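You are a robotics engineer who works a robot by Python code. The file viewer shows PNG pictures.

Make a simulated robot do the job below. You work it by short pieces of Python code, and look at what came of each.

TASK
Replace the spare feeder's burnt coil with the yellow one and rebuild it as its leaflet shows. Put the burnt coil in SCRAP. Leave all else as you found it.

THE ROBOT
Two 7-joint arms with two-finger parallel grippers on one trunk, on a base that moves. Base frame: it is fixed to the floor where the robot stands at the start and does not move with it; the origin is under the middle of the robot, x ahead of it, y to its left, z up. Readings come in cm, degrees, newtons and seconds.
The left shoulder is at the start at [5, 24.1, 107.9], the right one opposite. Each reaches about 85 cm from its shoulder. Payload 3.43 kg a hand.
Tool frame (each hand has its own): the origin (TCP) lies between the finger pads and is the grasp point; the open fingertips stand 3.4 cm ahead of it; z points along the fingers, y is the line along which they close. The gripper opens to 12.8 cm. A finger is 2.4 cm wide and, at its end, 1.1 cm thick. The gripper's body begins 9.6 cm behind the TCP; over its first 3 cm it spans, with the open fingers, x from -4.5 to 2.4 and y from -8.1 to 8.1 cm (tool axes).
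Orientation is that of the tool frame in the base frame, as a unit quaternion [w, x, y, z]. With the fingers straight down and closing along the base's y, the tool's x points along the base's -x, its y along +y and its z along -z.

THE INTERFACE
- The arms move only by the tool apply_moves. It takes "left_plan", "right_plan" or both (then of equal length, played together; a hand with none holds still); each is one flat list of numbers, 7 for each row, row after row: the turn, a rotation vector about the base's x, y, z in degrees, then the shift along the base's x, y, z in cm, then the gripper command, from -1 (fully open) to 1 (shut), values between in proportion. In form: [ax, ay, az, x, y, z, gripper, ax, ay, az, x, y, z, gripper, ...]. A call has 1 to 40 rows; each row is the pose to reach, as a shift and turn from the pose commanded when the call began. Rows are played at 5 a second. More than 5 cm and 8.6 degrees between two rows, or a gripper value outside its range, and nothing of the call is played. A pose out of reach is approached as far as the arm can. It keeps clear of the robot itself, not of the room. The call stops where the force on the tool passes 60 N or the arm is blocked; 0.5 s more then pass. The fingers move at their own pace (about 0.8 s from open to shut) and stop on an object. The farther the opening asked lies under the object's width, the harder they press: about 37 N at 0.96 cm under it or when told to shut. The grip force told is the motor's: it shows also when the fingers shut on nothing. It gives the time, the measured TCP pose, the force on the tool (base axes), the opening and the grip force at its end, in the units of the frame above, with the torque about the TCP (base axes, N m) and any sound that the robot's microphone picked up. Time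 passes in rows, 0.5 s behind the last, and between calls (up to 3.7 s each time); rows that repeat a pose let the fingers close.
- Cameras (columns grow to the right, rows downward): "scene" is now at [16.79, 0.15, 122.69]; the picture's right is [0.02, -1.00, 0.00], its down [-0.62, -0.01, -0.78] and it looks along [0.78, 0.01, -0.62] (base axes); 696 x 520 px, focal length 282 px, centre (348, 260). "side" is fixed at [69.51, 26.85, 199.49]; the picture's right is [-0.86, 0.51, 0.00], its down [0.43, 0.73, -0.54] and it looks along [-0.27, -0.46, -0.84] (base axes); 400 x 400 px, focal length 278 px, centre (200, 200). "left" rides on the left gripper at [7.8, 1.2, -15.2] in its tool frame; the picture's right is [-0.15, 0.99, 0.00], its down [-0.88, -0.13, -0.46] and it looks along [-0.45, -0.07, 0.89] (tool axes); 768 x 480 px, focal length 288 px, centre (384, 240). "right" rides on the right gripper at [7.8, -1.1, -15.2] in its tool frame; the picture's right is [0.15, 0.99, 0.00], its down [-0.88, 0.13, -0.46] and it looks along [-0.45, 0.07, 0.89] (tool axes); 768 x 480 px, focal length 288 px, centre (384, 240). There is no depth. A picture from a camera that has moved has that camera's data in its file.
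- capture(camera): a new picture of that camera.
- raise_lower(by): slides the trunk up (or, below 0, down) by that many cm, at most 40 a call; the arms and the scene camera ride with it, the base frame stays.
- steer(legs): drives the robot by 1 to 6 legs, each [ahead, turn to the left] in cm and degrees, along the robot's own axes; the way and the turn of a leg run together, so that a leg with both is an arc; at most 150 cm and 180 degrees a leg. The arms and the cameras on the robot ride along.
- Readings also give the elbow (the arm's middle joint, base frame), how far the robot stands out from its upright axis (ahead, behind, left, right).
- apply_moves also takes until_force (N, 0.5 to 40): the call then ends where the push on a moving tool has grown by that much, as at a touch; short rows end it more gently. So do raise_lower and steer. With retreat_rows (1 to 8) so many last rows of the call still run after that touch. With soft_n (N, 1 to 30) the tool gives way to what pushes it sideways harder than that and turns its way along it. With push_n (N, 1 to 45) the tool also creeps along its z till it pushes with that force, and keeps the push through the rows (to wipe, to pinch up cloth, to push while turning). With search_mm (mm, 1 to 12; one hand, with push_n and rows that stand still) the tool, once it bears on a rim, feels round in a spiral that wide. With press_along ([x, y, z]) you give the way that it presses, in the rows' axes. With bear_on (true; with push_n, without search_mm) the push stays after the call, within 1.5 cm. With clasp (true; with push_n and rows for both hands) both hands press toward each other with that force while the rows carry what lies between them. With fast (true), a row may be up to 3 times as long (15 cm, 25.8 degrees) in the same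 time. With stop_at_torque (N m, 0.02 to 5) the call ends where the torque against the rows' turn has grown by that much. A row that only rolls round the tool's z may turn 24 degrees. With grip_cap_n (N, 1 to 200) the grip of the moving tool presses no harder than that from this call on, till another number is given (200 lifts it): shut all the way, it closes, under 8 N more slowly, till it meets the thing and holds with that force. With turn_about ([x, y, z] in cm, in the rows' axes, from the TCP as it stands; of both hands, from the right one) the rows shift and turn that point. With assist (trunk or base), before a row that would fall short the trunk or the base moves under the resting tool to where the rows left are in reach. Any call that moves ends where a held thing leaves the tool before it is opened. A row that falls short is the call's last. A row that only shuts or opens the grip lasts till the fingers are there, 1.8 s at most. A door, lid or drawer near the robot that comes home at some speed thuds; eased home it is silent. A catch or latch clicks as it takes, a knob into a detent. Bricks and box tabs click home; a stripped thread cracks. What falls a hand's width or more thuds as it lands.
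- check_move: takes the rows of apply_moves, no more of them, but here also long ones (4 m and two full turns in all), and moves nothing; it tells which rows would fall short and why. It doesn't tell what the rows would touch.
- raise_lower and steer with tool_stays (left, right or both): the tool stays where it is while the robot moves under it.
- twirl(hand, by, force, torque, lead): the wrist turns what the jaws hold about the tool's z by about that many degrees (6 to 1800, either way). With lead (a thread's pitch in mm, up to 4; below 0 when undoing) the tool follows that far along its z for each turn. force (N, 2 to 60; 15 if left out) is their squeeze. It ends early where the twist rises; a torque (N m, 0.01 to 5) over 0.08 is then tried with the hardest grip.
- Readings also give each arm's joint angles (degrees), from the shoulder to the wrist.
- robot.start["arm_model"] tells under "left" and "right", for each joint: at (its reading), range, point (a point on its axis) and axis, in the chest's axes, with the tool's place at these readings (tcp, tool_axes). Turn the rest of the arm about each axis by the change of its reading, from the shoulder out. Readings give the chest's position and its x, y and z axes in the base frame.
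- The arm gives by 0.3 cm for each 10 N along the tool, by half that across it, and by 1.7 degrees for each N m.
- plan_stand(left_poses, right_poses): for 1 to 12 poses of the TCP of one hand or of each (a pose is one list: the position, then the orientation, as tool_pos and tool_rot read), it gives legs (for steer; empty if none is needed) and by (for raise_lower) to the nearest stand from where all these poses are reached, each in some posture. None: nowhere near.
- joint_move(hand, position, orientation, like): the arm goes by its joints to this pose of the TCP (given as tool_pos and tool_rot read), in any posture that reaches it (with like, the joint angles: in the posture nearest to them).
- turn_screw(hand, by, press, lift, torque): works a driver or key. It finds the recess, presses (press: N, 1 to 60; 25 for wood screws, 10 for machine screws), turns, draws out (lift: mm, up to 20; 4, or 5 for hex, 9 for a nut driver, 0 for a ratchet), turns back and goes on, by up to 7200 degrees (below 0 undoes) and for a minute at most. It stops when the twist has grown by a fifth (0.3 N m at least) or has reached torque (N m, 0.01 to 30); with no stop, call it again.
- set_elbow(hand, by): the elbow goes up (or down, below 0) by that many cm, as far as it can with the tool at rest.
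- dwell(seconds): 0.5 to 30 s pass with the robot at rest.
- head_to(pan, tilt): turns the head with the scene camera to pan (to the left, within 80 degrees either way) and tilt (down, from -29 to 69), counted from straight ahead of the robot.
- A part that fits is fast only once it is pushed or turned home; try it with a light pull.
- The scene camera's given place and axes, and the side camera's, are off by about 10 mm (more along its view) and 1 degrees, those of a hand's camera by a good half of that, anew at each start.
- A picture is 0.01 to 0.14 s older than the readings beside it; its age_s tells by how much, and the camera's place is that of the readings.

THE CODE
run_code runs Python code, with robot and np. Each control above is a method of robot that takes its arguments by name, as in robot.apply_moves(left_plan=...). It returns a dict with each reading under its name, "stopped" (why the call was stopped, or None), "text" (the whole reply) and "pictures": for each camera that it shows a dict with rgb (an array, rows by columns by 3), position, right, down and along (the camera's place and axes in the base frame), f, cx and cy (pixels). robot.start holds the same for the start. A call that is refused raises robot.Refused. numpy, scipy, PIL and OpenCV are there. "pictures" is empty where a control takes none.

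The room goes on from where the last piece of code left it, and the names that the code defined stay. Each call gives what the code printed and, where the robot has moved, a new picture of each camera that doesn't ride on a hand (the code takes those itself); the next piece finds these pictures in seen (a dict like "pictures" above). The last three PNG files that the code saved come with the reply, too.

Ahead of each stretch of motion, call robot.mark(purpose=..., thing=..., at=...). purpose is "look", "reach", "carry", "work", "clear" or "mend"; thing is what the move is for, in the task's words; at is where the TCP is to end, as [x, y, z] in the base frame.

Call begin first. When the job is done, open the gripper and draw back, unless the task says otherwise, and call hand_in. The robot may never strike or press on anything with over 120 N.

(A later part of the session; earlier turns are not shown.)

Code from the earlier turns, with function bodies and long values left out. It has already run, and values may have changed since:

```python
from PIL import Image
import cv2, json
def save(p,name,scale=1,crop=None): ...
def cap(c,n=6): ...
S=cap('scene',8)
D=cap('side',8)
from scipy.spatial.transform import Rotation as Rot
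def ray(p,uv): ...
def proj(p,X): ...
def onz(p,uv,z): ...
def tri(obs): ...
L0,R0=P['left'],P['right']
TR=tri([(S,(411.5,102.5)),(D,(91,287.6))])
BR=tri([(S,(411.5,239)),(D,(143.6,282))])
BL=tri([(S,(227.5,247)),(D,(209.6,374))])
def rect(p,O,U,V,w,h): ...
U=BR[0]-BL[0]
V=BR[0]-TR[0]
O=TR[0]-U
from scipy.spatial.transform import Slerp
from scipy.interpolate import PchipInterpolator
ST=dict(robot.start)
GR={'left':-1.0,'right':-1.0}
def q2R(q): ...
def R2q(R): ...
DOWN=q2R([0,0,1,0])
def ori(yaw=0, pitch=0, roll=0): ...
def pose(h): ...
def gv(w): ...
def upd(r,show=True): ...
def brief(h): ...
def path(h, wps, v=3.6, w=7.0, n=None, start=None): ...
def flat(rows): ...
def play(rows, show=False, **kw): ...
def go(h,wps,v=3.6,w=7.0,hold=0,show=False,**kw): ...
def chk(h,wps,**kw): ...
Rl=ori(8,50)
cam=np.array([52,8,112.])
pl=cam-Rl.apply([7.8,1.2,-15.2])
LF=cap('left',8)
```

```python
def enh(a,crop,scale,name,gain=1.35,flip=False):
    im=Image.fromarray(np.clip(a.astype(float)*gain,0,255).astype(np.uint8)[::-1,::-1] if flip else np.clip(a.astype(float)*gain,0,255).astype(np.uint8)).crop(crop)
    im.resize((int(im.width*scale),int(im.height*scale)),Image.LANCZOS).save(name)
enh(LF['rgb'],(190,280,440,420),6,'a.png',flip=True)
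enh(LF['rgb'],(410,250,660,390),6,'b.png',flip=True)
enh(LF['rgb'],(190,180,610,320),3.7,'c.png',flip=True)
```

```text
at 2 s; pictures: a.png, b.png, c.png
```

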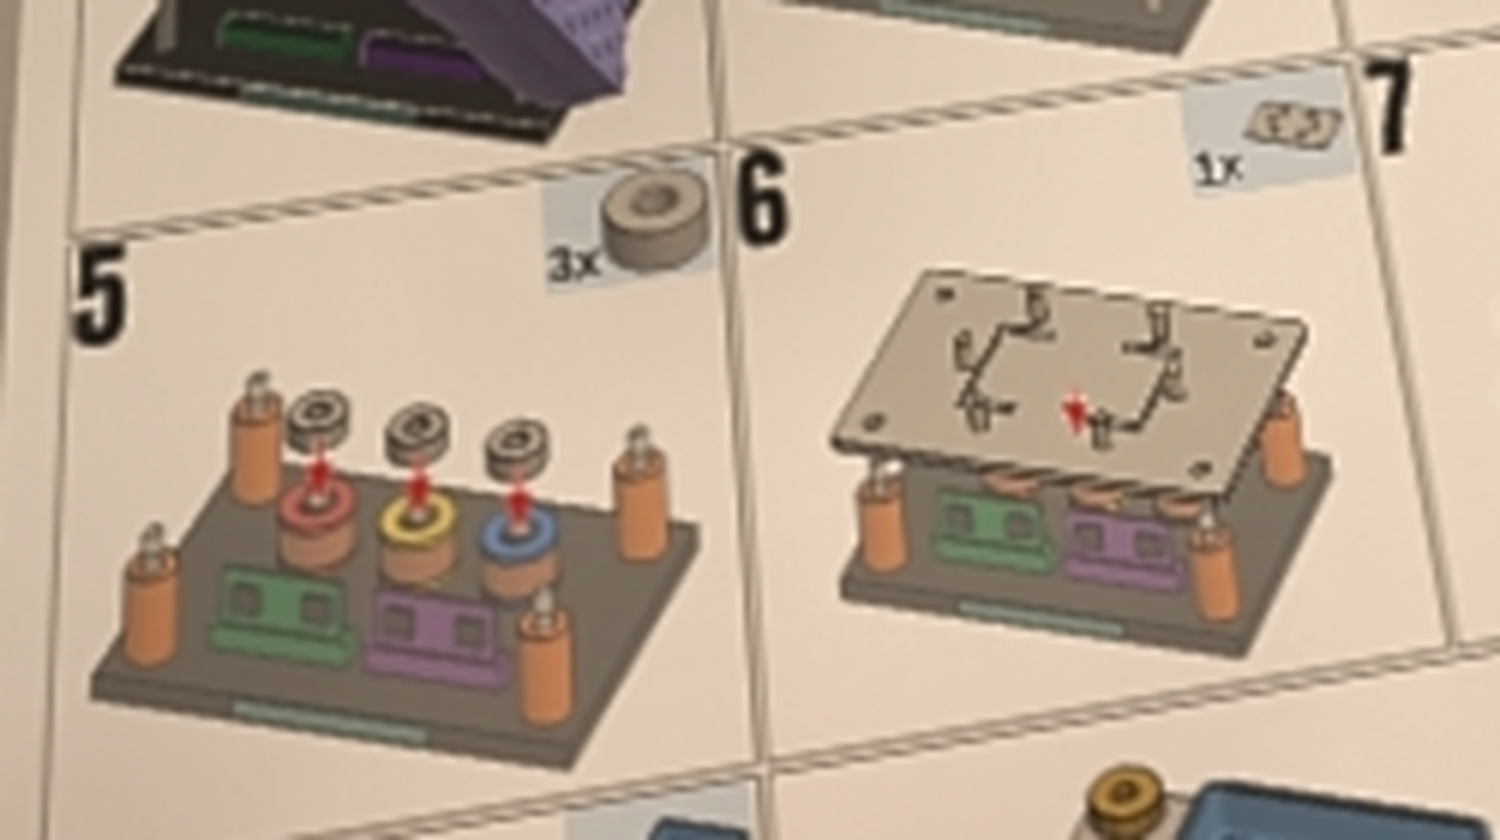

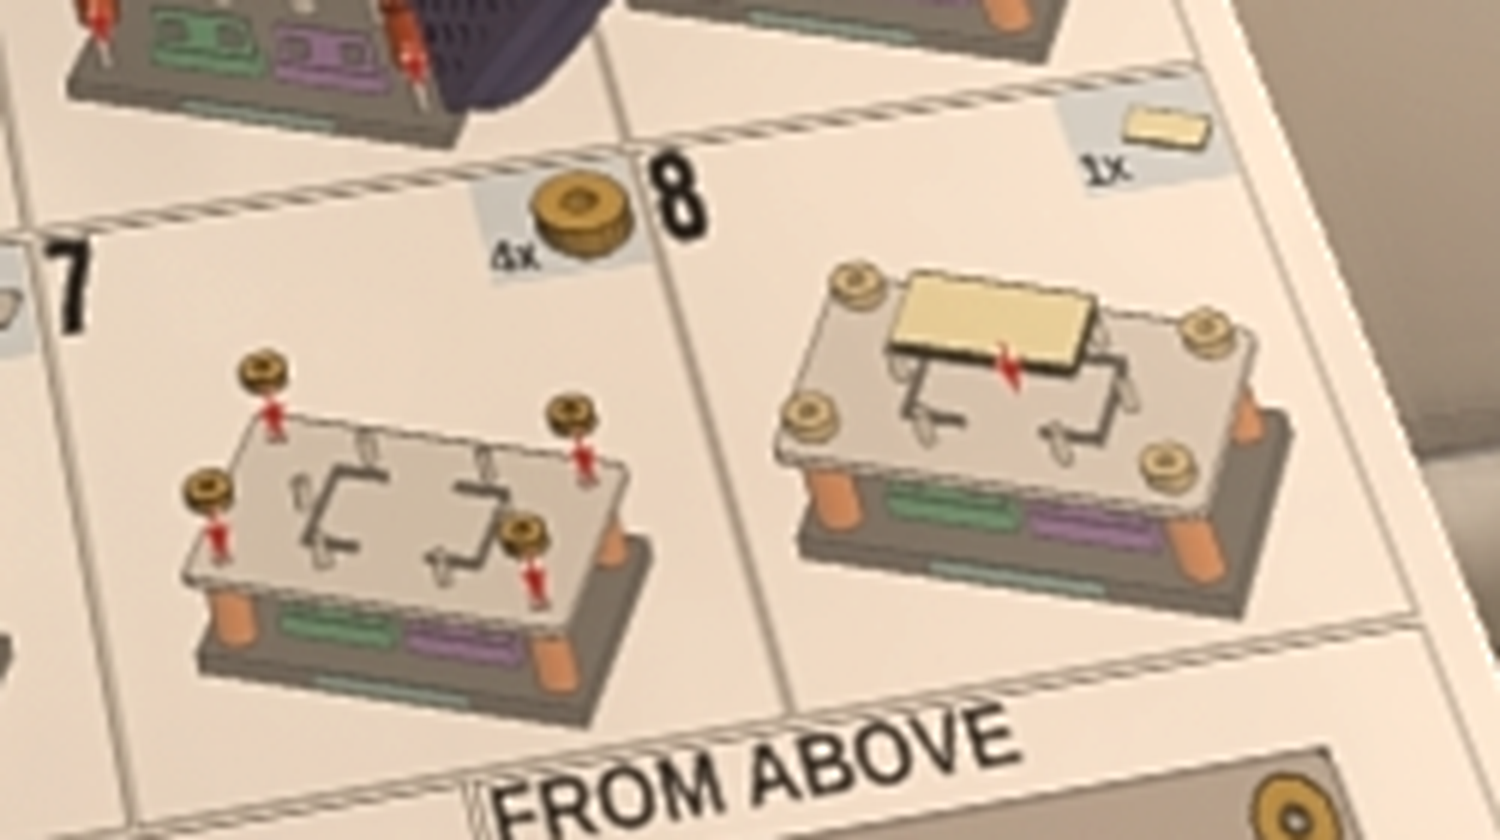

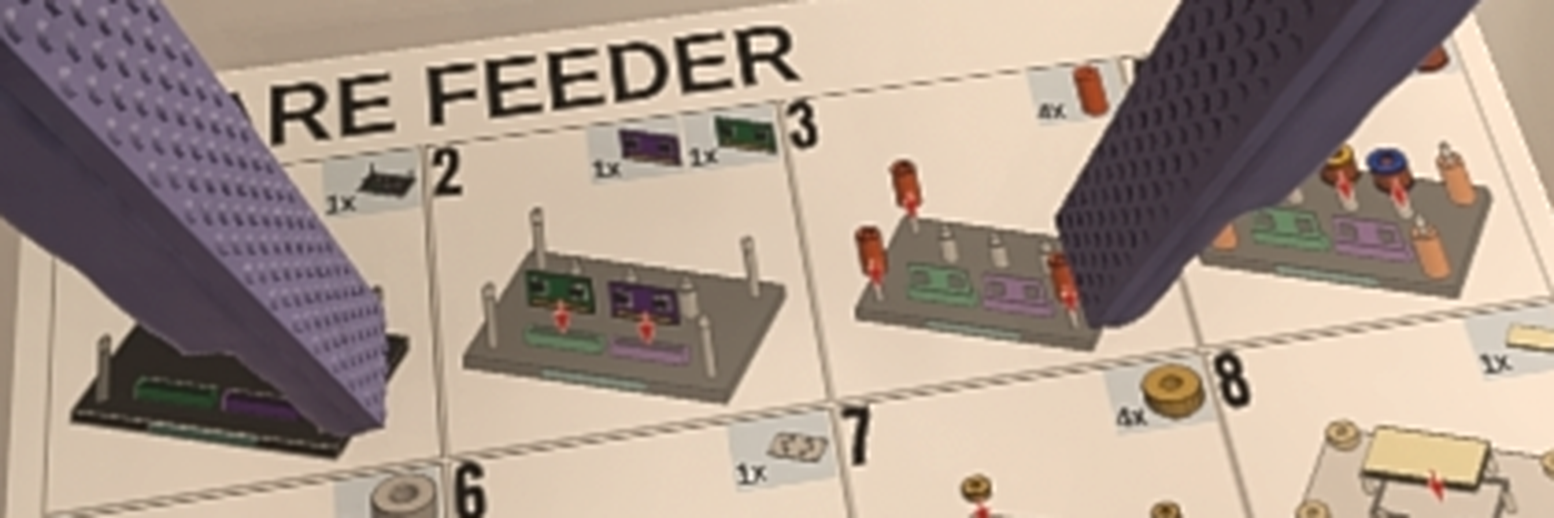

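```python
for uv in [(650,5),(667,14),(620,15),(416,70),(515,85)]:
    print(uv,[onz(R0,uv,z) for z in (95,85,50,10)])
for uv in [(233,35),(360,16)]:
    print('L',uv,[onz(L0,uv,z) for z in (85,50,10)])
print('edge',[onz(R0,uv,86) for uv in [(200,179),(400,182),(600,186),(760,190)]])
print('edge L',[onz(L0,uv,86) for uv in [(0,196),(300,103),(600,8)]])
enh(D['rgb'],(200,110,400,340),5,'d.png',gain=1.1)
for d in (8,9,10,11,12):
    print(d,robot.check_move(left_plan=flat([list((ori(7)*pose('left')[1].inv()).as_rotvec(degrees=True))+list(np.array([72-d,38,88])-pose('left')[0])+[-1]]))['text'])
```

```text
(650, 5) [array([14.8 ,  1.65, 95.  ]), array([11.6 ,  8.56, 85.  ]), array([ 0.4 , 32.73, 50.  ]), array([-12.39,  60.35,  10.  ])]
(667, 14) [array([15.15,  3.44, 95.  ]), array([12.07, 10.92, 85.  ]), array([ 1.27, 37.12, 50.  ]), array([-11.07,  67.06,  10.  ])]
(620, 15) [array([15.81, -0.51, 95.  ]), array([12.94,  5.69, 85.  ]), array([ 2.89, 27.41, 50.  ]), array([-8.6 , 52.23, 10.  ])]
(416, 70) [array([ 22.39, -17.05,  95.  ]), array([ 21.65, -16.21,  85.  ]), array([ 19.07, -13.25,  50.  ]), array([16.12, -9.87, 10.  ])]
(515, 85) [array([22.22, -7.57, 95.  ]), array([21.42, -3.65, 85.  ]), array([18.64, 10.06, 50.  ]), array([15.46, 25.74, 10.  ])]
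L (233, 35) [array([27.44,  1.22, 85.  ]), array([ 20.15, -12.96,  50.  ]), array([ 11.82, -29.17,  10.  ])]
L (360, 16) [array([27.77, 13.25, 85.  ]), array([20.83, 11.93, 50.  ]), array([12.9 , 10.43, 10.  ])]
edge [array([ 39.17, -43.72,  86.  ]), array([ 35.44, -15.83,  86.  ]), array([31.82, 12.33, 86.  ]), array([29.  , 35.16, 86.  ])]
edge L [array([ 38.27, -30.69,  86.  ]), array([33.95,  6.09, 86.  ]), array([30.49, 34.25, 86.  ])]
8 left hand would fall short: row 1 (row 1: joint 7 at its end (1 is at the shoulder); short by 0.6 cm and 1.0 degrees; another posture of the arm reaches the last pose; with assist the robot looks for a place from which the rows are in reach)
9 every row is in reach
10 every row is in reach
11 every row is in reach
12 every row is in reach
at 2 s; pictures: scene, side, d.png
```

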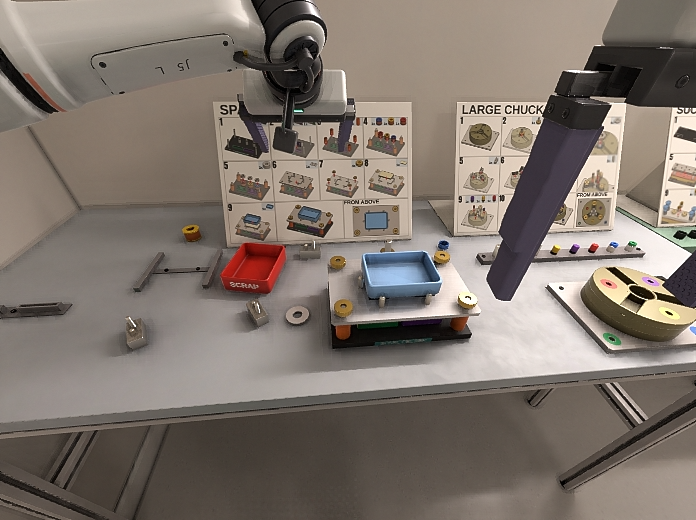

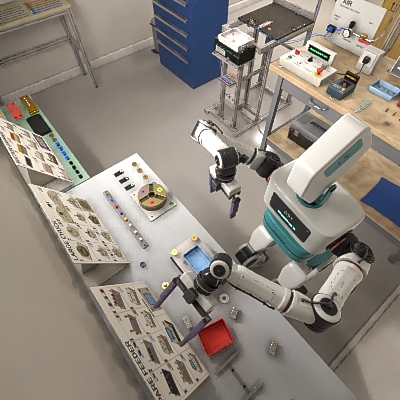

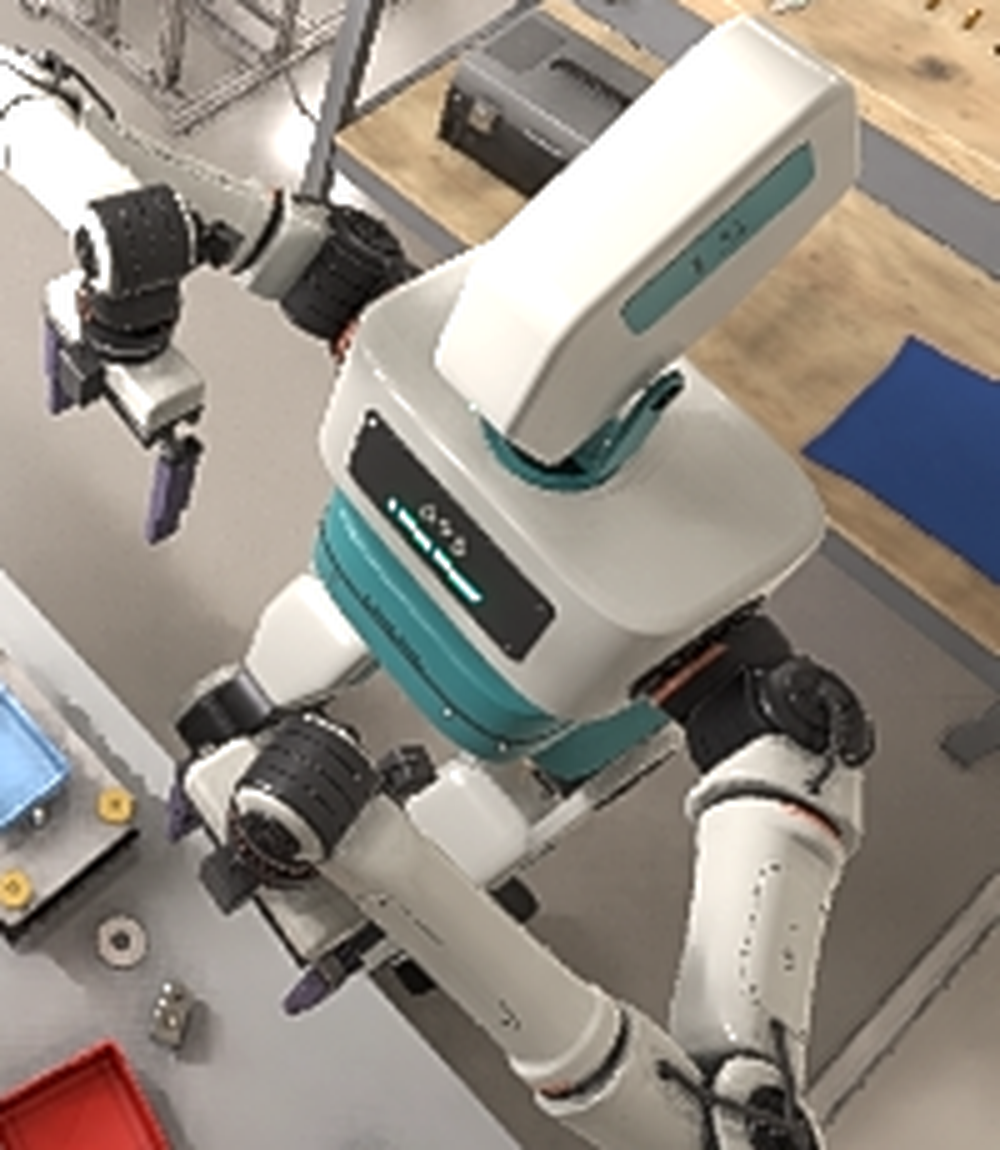

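```python
robot.mark(purpose='clear',thing="spare feeder's leaflet",at=[39,19,105])
go('left',[([39,19,105],ori(7),None)])
L1=cap('left',4); R1=cap('right',4); S1=cap('scene',4)
robot.mark(purpose='reach',thing="spare feeder's tray",at=[42.4,-18.5,110.8])
upd(robot.steer(legs=[[10,0]]))
L2=cap('left',4); R2=cap('right',4); S2=cap('scene',4)
save(L2,'l.png',2);save(R2,'r.png',2)
```

```text
left pos [ 39.23  19.1  105.02] yaw,roll,pitch [ 7.   -0.11 -0.12] F [-0.3, 0.1, 0.1] T [-0.03, 0.02, -0.02] open 12.77 grip 0.1 j [119.9, 44.4, -88.5, 105.2, -62.5, 105.3, -108.1] stop None
clock: 6.6
left_tool_pos: [48.86, 18.98, 105.01]
left_tool_rot: [-0.002, -0.061, 0.998, -0.001]
left_force: [0.4, 0.0, 0.0]
left_ft_torque: [-0.01, 0.02, -0.02]
left_opening: 12.77
left_grip_force: 0.1
left_joint angles: [119.9, 44.3, -88.5, 105.2, -62.5, 105.3, -108.1]
left_elbow: [35.33, 44.1, 119.72]
right_tool_pos: [42.06, -18.53, 110.78]
right_tool_rot: [0.0, 0.0, 1.0, 0.0]
right_force: [0.5, 0.4, 0.8]
right_ft_torque: [0.0, 0.05, 0.01]
right_opening: 12.81
right_grip_force: 0.0
right_joint angles: [120.9, 43.7, -73.8, 109.5, -53.1, 115.1, -102.4]
right_elbow: [34.83, -44.08, 120.67]
trunk travel left (down, up): [-25.1, 15.0]
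robot x, y, heading: [9.34, 0.08, 0.0]
stands out: [43.8, 28.0, 50.4, 50.8]
chest position: [9.72, -0.04, 107.92]
chest axes: [[1.0, 0.0, -0.0005], [0.0, 1.0, 0.0], [0.0005, 0.0, 1.0]]
head pan, tilt: [0.9, 38.3]
at 7 s; pictures: scene, side, l.png, r.png
```

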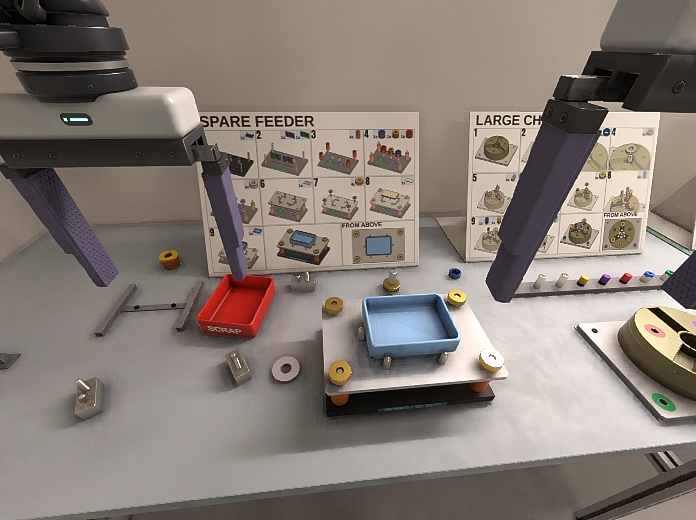

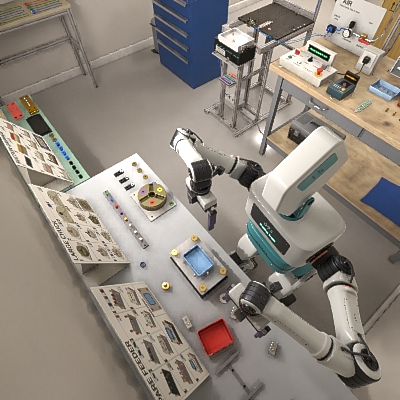

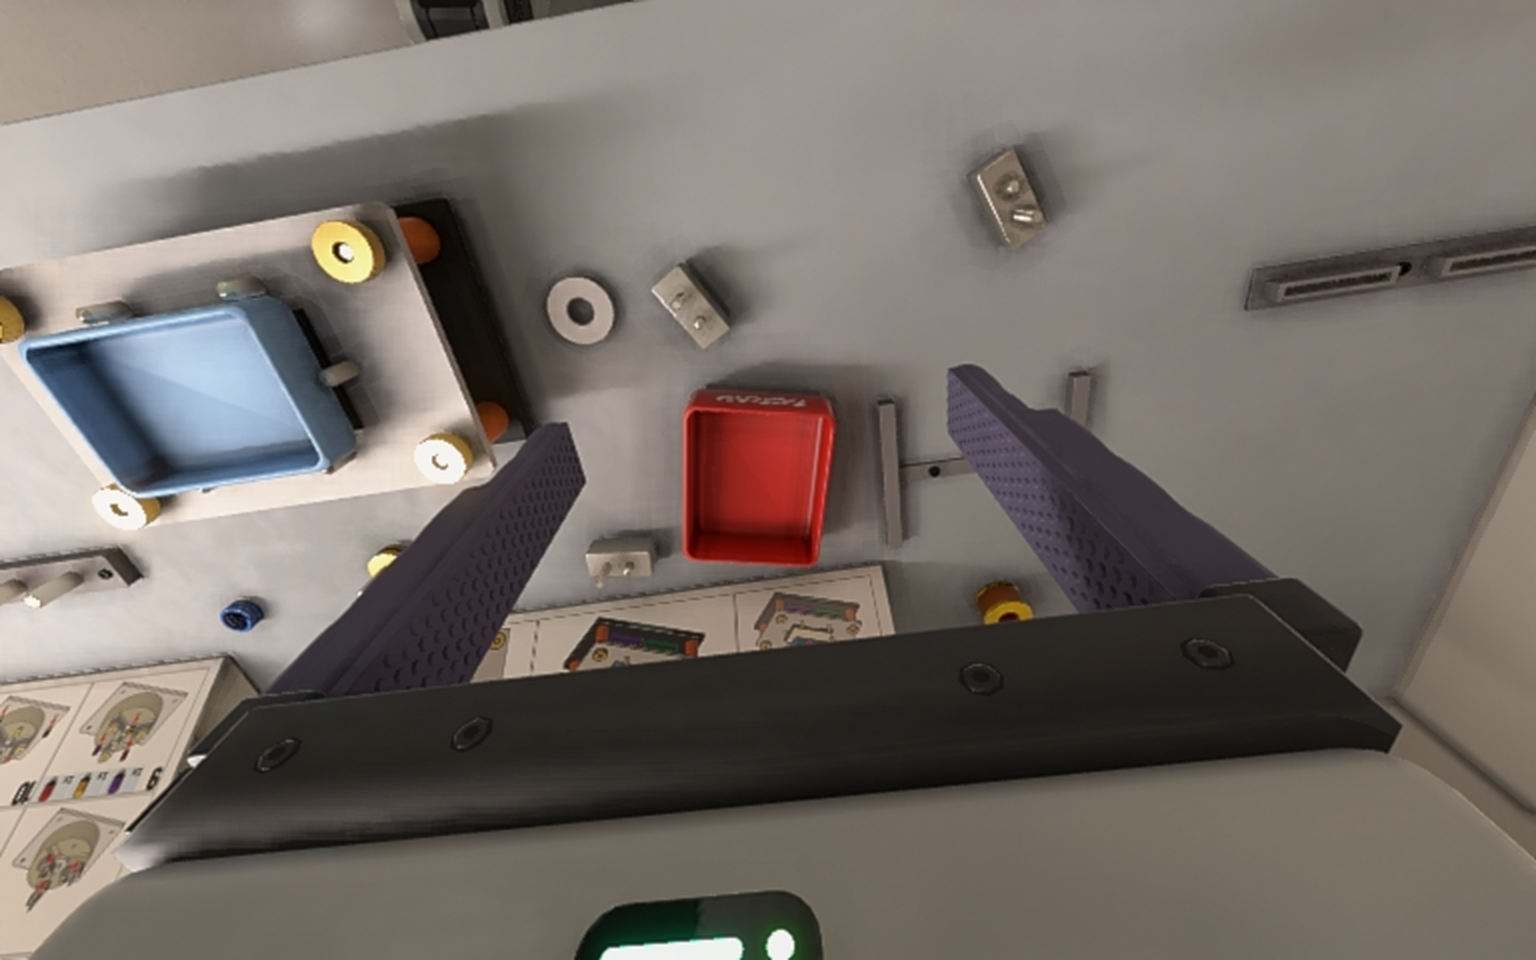

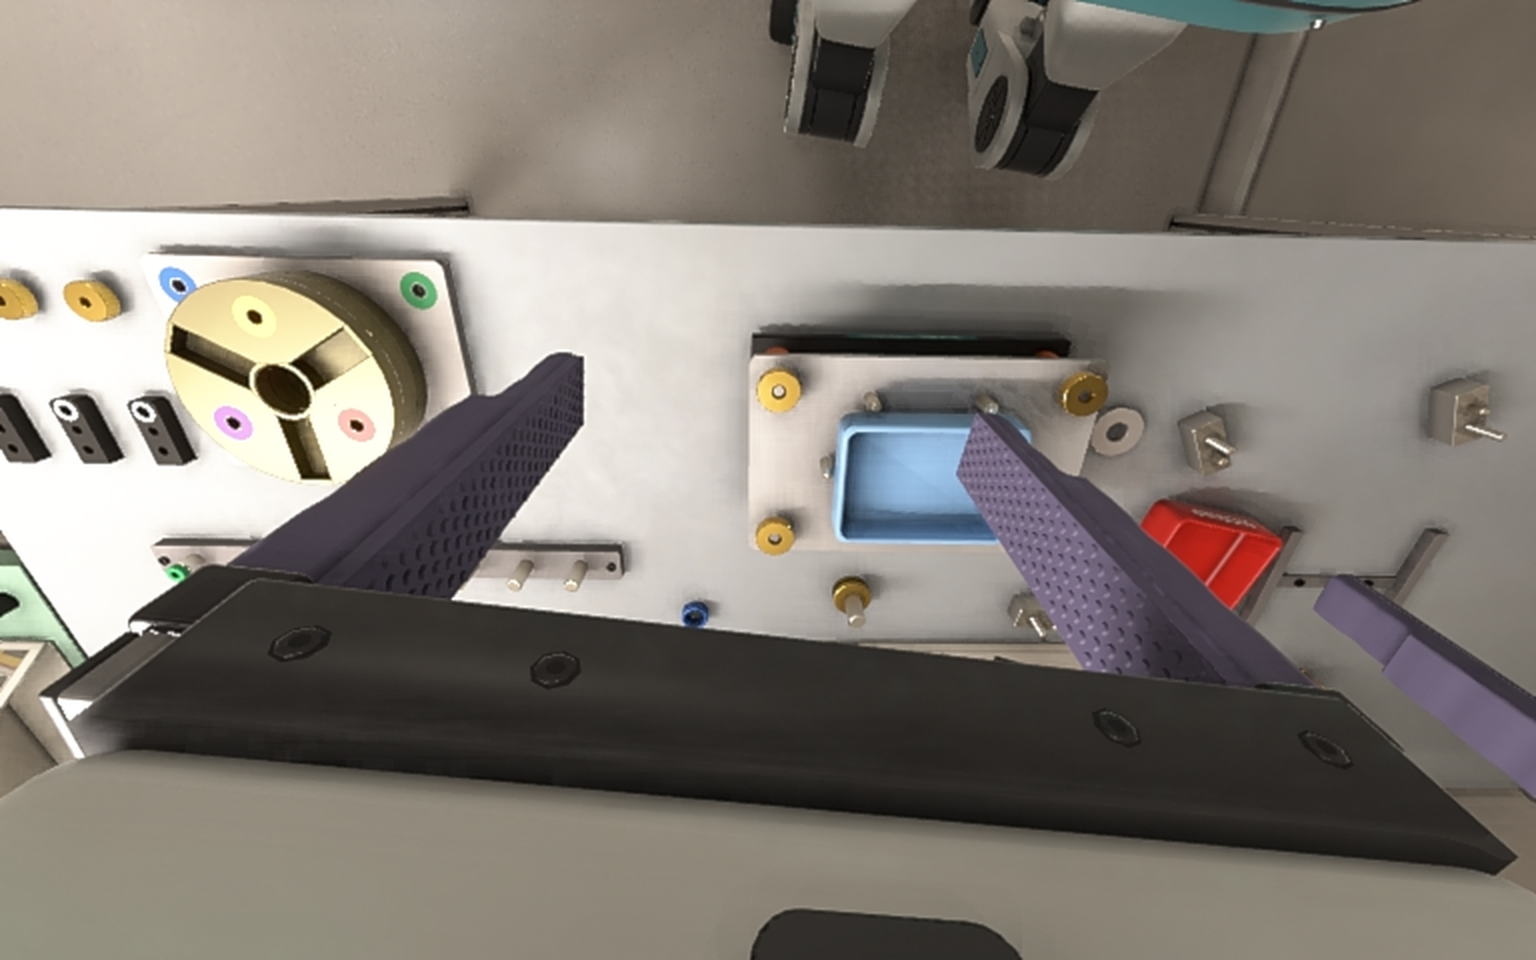

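```python
from PIL import ImageDraw
V={'S0':(S,'scene'),'S2':(S2,'scene'),'D':(D,'side'),'L0':(L0,'left'),'L1':(L1,'left'),'L2':(L2,'left'),'LF':(LF,'left'),'R0':(R0,'right'),'R2':(R2,'right')}
def tile(p,uv,half=16,sc=6,label='',marks=(),gain=1.0,cross=True):
    n=2*half*sc
    g=(np.arange(n)+.5)/sc-half
    # uv in continuous coordinates: pixel i covers i..i+1
    mx,my=np.meshgrid(uv[0]+g-.5,uv[1]+g-.5)
    a=cv2.remap(p['rgb'],mx.astype(np.float32),my.astype(np.float32),cv2.INTER_CUBIC)
    im=Image.fromarray(np.clip(a*float(gain),0,255).astype(np.uint8));d=ImageDraw.Draw(im)
    c=n/2
    if cross: d.line([c-4,c,c+4,c],fill=(255,0,0));d.line([c,c-4,c,c+4],fill=(255,0,0))
    for m in marks:
        m=np.atleast_2d(m)
        for q in m:
            x,y=(q[0]-uv[0]+half)*sc,(q[1]-uv[1]+half)*sc; d.ellipse([x-1,y-1,x+1,y+1],fill=(0,255,0))
    d.text((2,2),label,fill=(0,255,255)); return im
def montage(ts,name,cols=7):
    w,h=ts[0].size; rows=-(-len(ts)//cols)
    M=Image.new('RGB',(w*min(cols,len(ts)),h*rows))
    for i,t in enumerate(ts): M.paste(t,((i%cols)*w,(i//cols)*h))
    M.save(name)
save(L1,'l.png',2); save(S2,'s.png',4,(270,230,620,440))
enh(L2['rgb'],(0,80,280,290),5,'a.png',gain=1.0)
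```

```text
at 7 s; pictures: l.png, s.png, a.png
```

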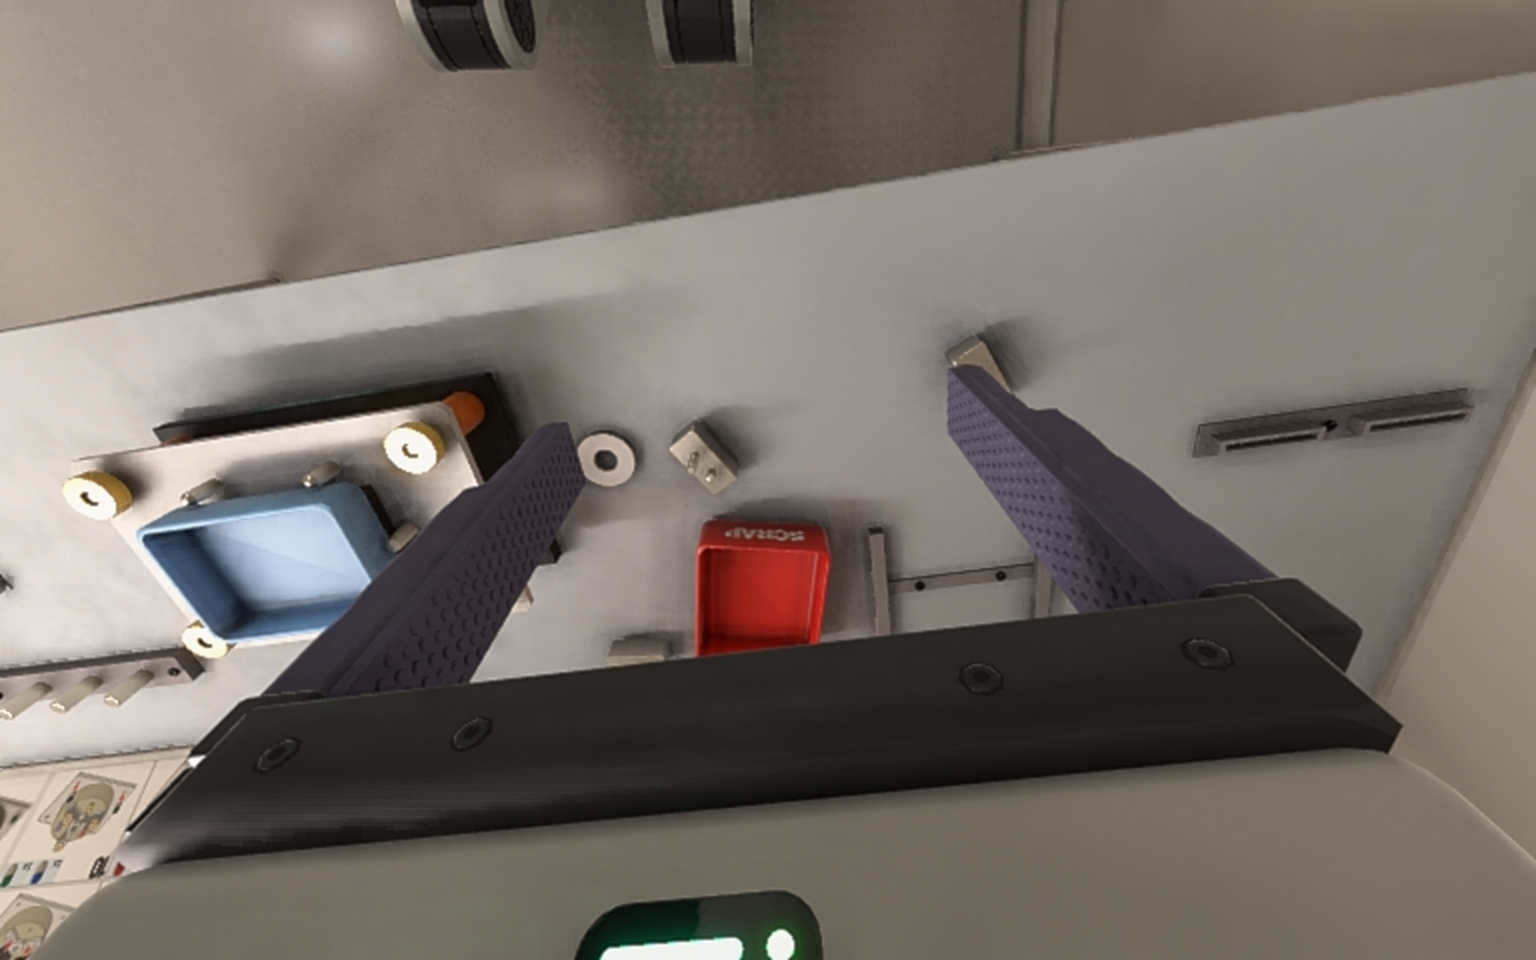

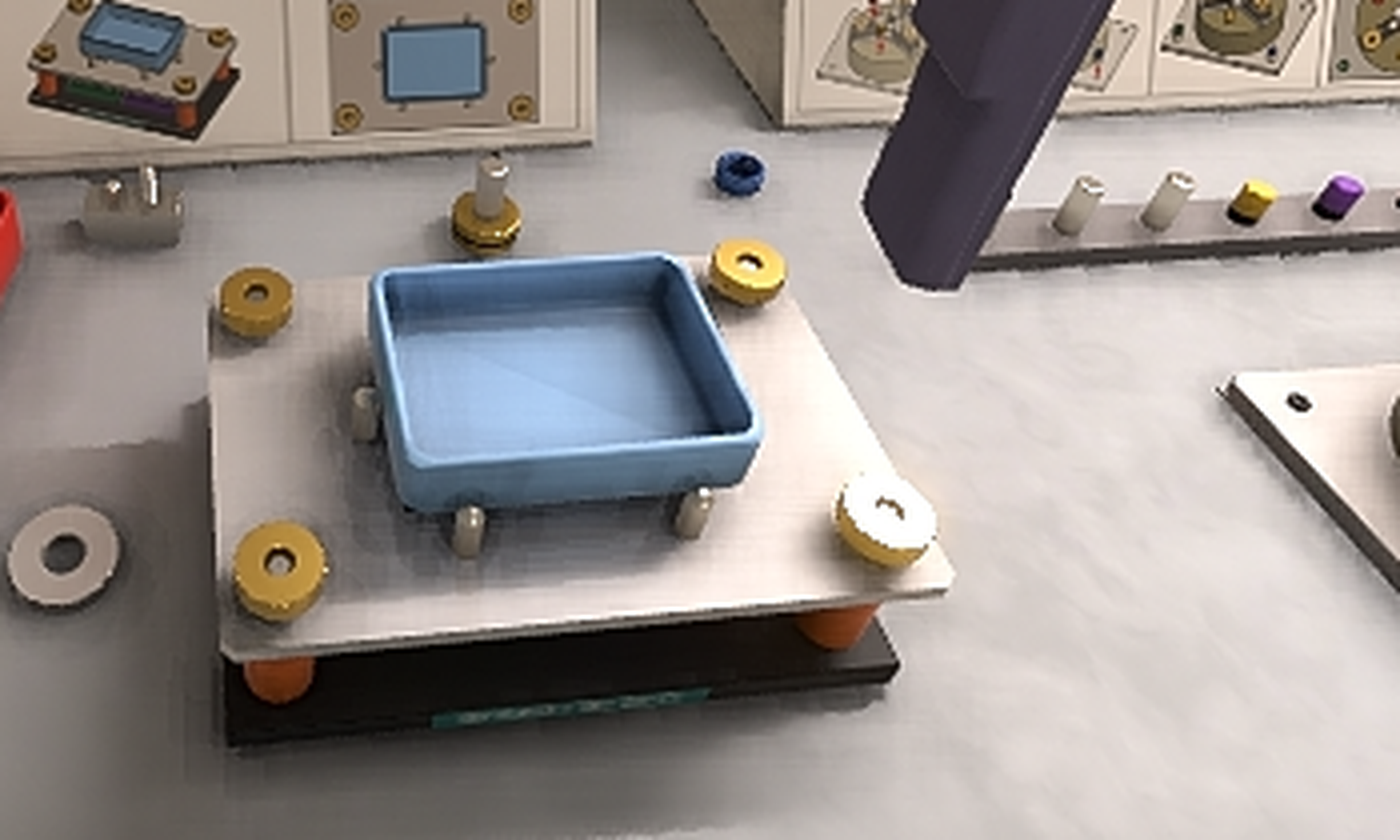

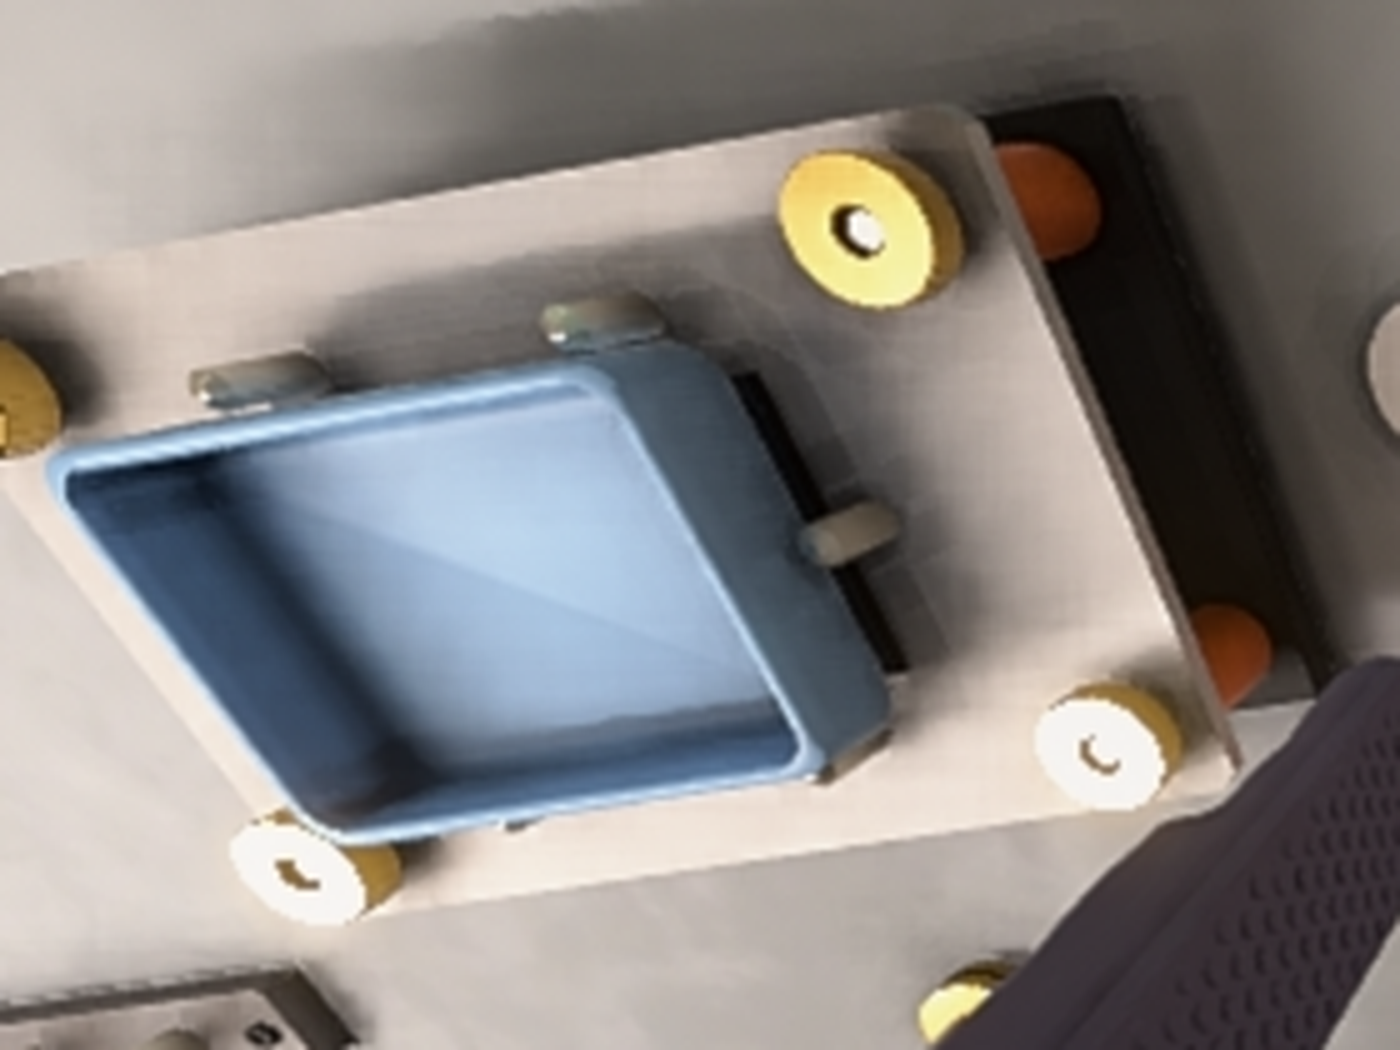

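```python
from scipy.ndimage import map_coordinates, gaussian_filter
from scipy.optimize import minimize, least_squares
def circ(X,r,n=48):
    t=np.linspace(0,2*np.pi,n,endpoint=False); return np.array(X)+r*np.stack([np.cos(t),np.sin(t),0*t],1)
def samp(img,uv):
    return np.stack([map_coordinates(img[...,c],[uv[...,1]-.5,uv[...,0]-.5],order=1,mode='nearest') for c in range(3)],-1)
def fitc(p,uv,z,rs,rng=2.0,scale=True):
    img=p['rgb'].astype(float)
    def sc(x):
        X=onz(p,x[:2],z); s=0
        for r in rs:
            c=proj(p,circ(X,r*x[2])); t=np.roll(c,-1,0)-np.roll(c,1,0); n=np.stack([t[:,1],-t[:,0]],1); n/=np.linalg.norm(n,axis=1)[:,None]
            s+=np.sqrt(np.linalg.norm(samp(img,c+.6*n)-samp(img,c-.6*n),axis=1)+1).mean()
        return -s
    best=min(((sc([uv[0]+a,uv[1]+b,k]),[uv[0]+a,uv[1]+b,k]) for a in np.arange(-rng,rng+.1,.5) for b in np.arange(-rng,rng+.1,.5) for k in ([.93,1,1.07] if scale else [1])),key=lambda t:t[0])[1]
    if scale:
        x=minimize(sc,best,method='Nelder-Mead',options=dict(initial_simplex=np.array(best)+np.vstack([[0,0,0],np.diag([.3,.3,.02])]),xatol=.01,fatol=1e-3)).x
    else:
        x=minimize(lambda y:sc([y[0],y[1],1]),best[:2],method='Nelder-Mead',options=dict(initial_simplex=np.array(best[:2])+np.vstack([[0,0],np.diag([.3,.3])]),xatol=.01,fatol=1e-3)).x; x=np.r_[x,1]
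    return x
OB={
'FL':{'S0':(343.4,306),'S2':(340.2,370.6),'D':(223,271),'L0':(249.3,221.3),'L1':(205.5,224.5),'L2':(171.2,126),'R2':(543,198)},
'FR':{'S0':(468,299),'S2':(492.3,357.5),'D':(194.4,237.6),'L0':(84.7,266.7),'L1':(45.5,249),'R0':(378,264),'R2':(389.5,195.5)},
'BL':{'S0':(338,260.4),'S2':(334,303.2),'D':(202.6,287.6),'L0':(294.7,304),'L2':(220.3,230.6),'R0':(498.7,322)},
'BR':{'S0':(442.4,255.4),'S2':(457.5,295.5),'D':(174.2,252.2),'L2':(59.5,254.8),'R2':(387.3,269.3)},
'W':{'S0':(297.4,315),'S2':(286,368.2),'D':(224.2,298.2),'L0':(347.3,219.7),'L1':(303,230),'L2':(290,155.5),'R2':(559.5,215.5)},
'H1':{'S0':(198,269.2),'S2':(172.5,306),'L1':(459.7,292.7),'L2':(467.3,235.5),'R2':(649.7,291),'D':(232.6,370.4)},
'H2':{'S0':(166.7,270.3),'S2':(136.5,307.5),'L1':(500.3,288),'R2':(684,291.2),'D':(244.6,386.2)},
'SB':{'S0':(483.3,256.5),'L1':(87,336),'L2':(52.5,287),'R2':(305.5,283.3),'D':(144.9,245.5)},
'CG':{'S0':(611.3,339.3),'S2':(663.5,402),'R2':(209.3,145.3),'D':(171.5,203.6)},
'CR':{'S0':(608,284),'S2':(654.5,330),'R2':(178.3,212.5),'D':(152.3,202.7)},
'CB':{'S0':(561,288.4),'S2':(594.8,330.4),'D':(152.2,216.8)},
}
GEO={'FL':(92.7,[1.25,.38]),'FR':(92.7,[1.25,.38]),'BL':(92.7,[1.25,.38]),'BR':(92.7,[1.25,.38]),'W':(86.3,[1.9,.72]),'H1':(86.3,[.42]),'H2':(86.3,[.42]),'SB':(87,[.42]),'CG':(87,[1.25,.42]),'CR':(90,[1.1,.35]),'CB':(87,[.42])}
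ts=[];OBS={}
for f,o in OB.items():
    z,rs=GEO[f]
    for v,uv in o.items():
        p=V[v][0]; x=fitc(p,uv,z,rs,rng=1.5); OBS[(f,v)]=x[:2]
        X=onz(p,x[:2],z)
        ts.append(tile(p,x[:2],half=20,sc=4,label=f'{f} {v} {x[2]:.2f}',marks=[proj(p,circ(X,r*x[2],16)) for r in rs]))
montage(ts,'a.png',cols=9)
```

```text
at 7 s; pictures: a.png
```

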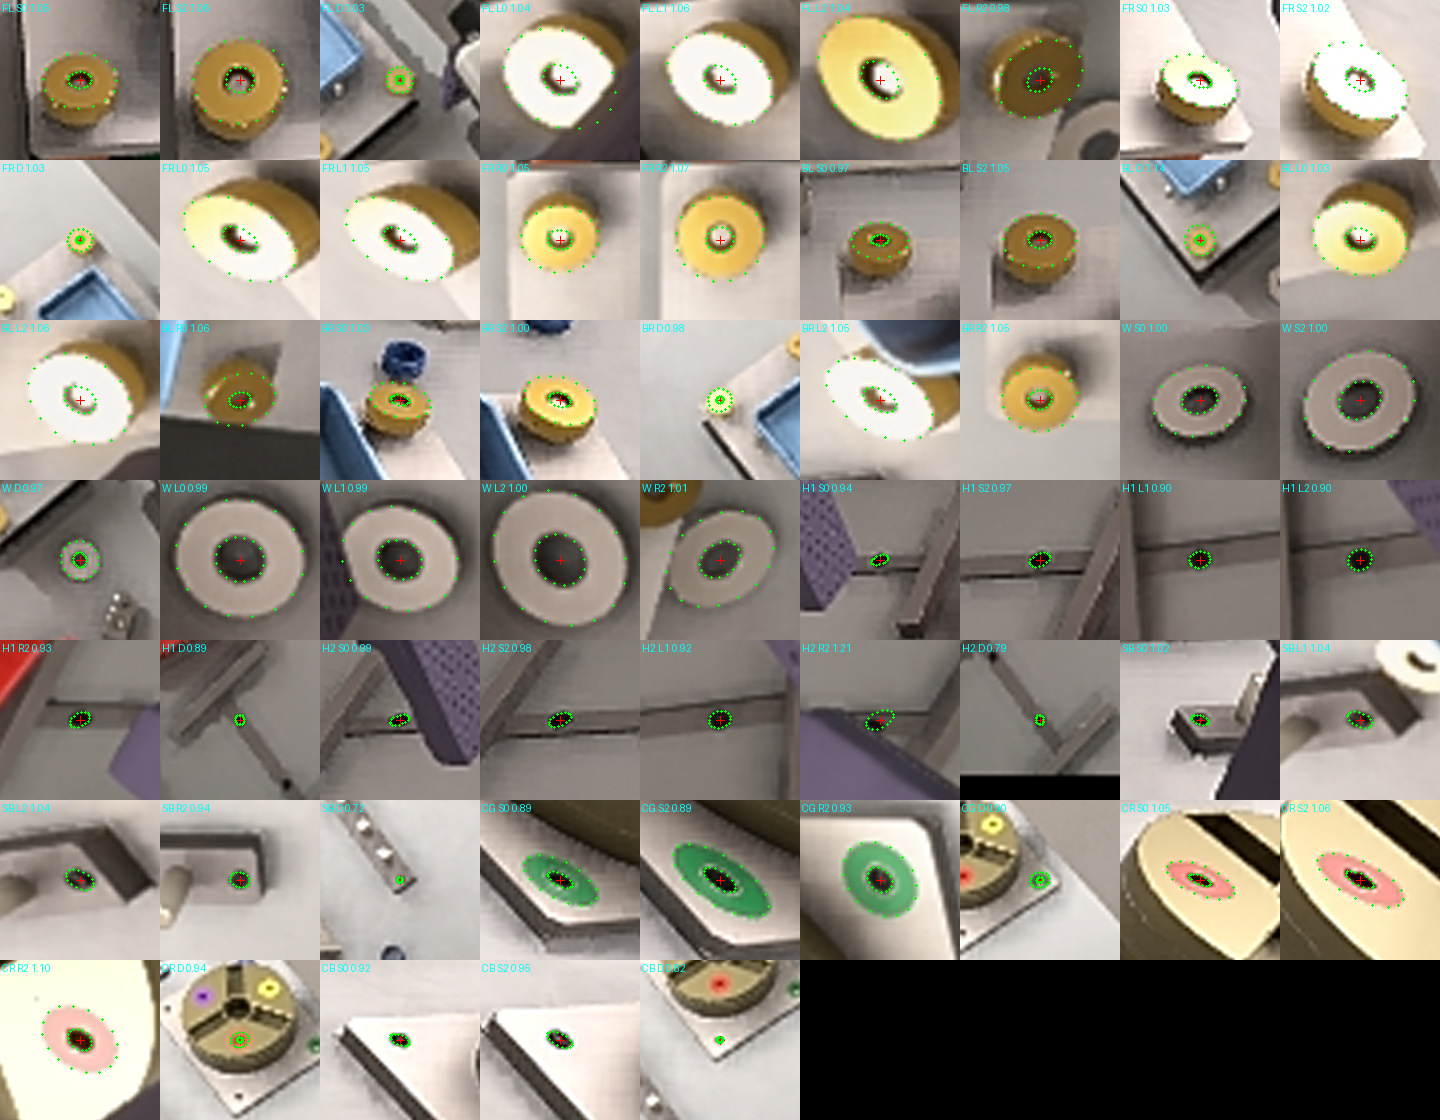

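```python
def toolpose_from(st,h): return np.array(st[h+'_tool_pos']),q2R(st[h+'_tool_rot'])
# nominal camera in the tool frame
NOM={}
for h,p in (('left',L2),('right',R2)):
    tp,tR=pose(h); M=tR.as_matrix()
    NOM[h]=(M.T@(p['position']-tp), M.T@np.stack([p['right'],p['down'],p['along']],1))
    print(h,NOM[h])
ts=[]
for h,p in (('left',L2),('right',R2)):
    tp,tR=pose(h)
    for s in (-1,1):
        pts=np.array([[x,s*y,z] for x in (-1.2,0,1.2) for y in (6.39,) for z in (3.4,0)]+[[x,s*7.49,3.4] for x in (-1.2,1.2)])
        uv=proj(p,tp+tR.apply(pts)); c=np.round(uv[2])
        print(h,s,c)
        ts.append(tile(p,c,half=35,sc=10,marks=[uv],label=f'{h} {s} {c}',gain=1.5))
montage(ts,'a.png',cols=2)
```

```text
left (array([  7.68,   1.26, -15.26]), array([[-0.15, -0.88, -0.45],
       [ 0.99, -0.13, -0.07],
       [-0.  , -0.45,  0.89]]))
right (array([  7.67,  -1.09, -15.24]), array([[ 0.15, -0.88, -0.45],
       [ 0.99,  0.13,  0.07],
       [ 0.  , -0.46,  0.89]]))
left -1 [294. 230.]
left 1 [474. 205.]
right -1 [291. 205.]
right 1 [472. 230.]
at 7 s; pictures: a.png
```

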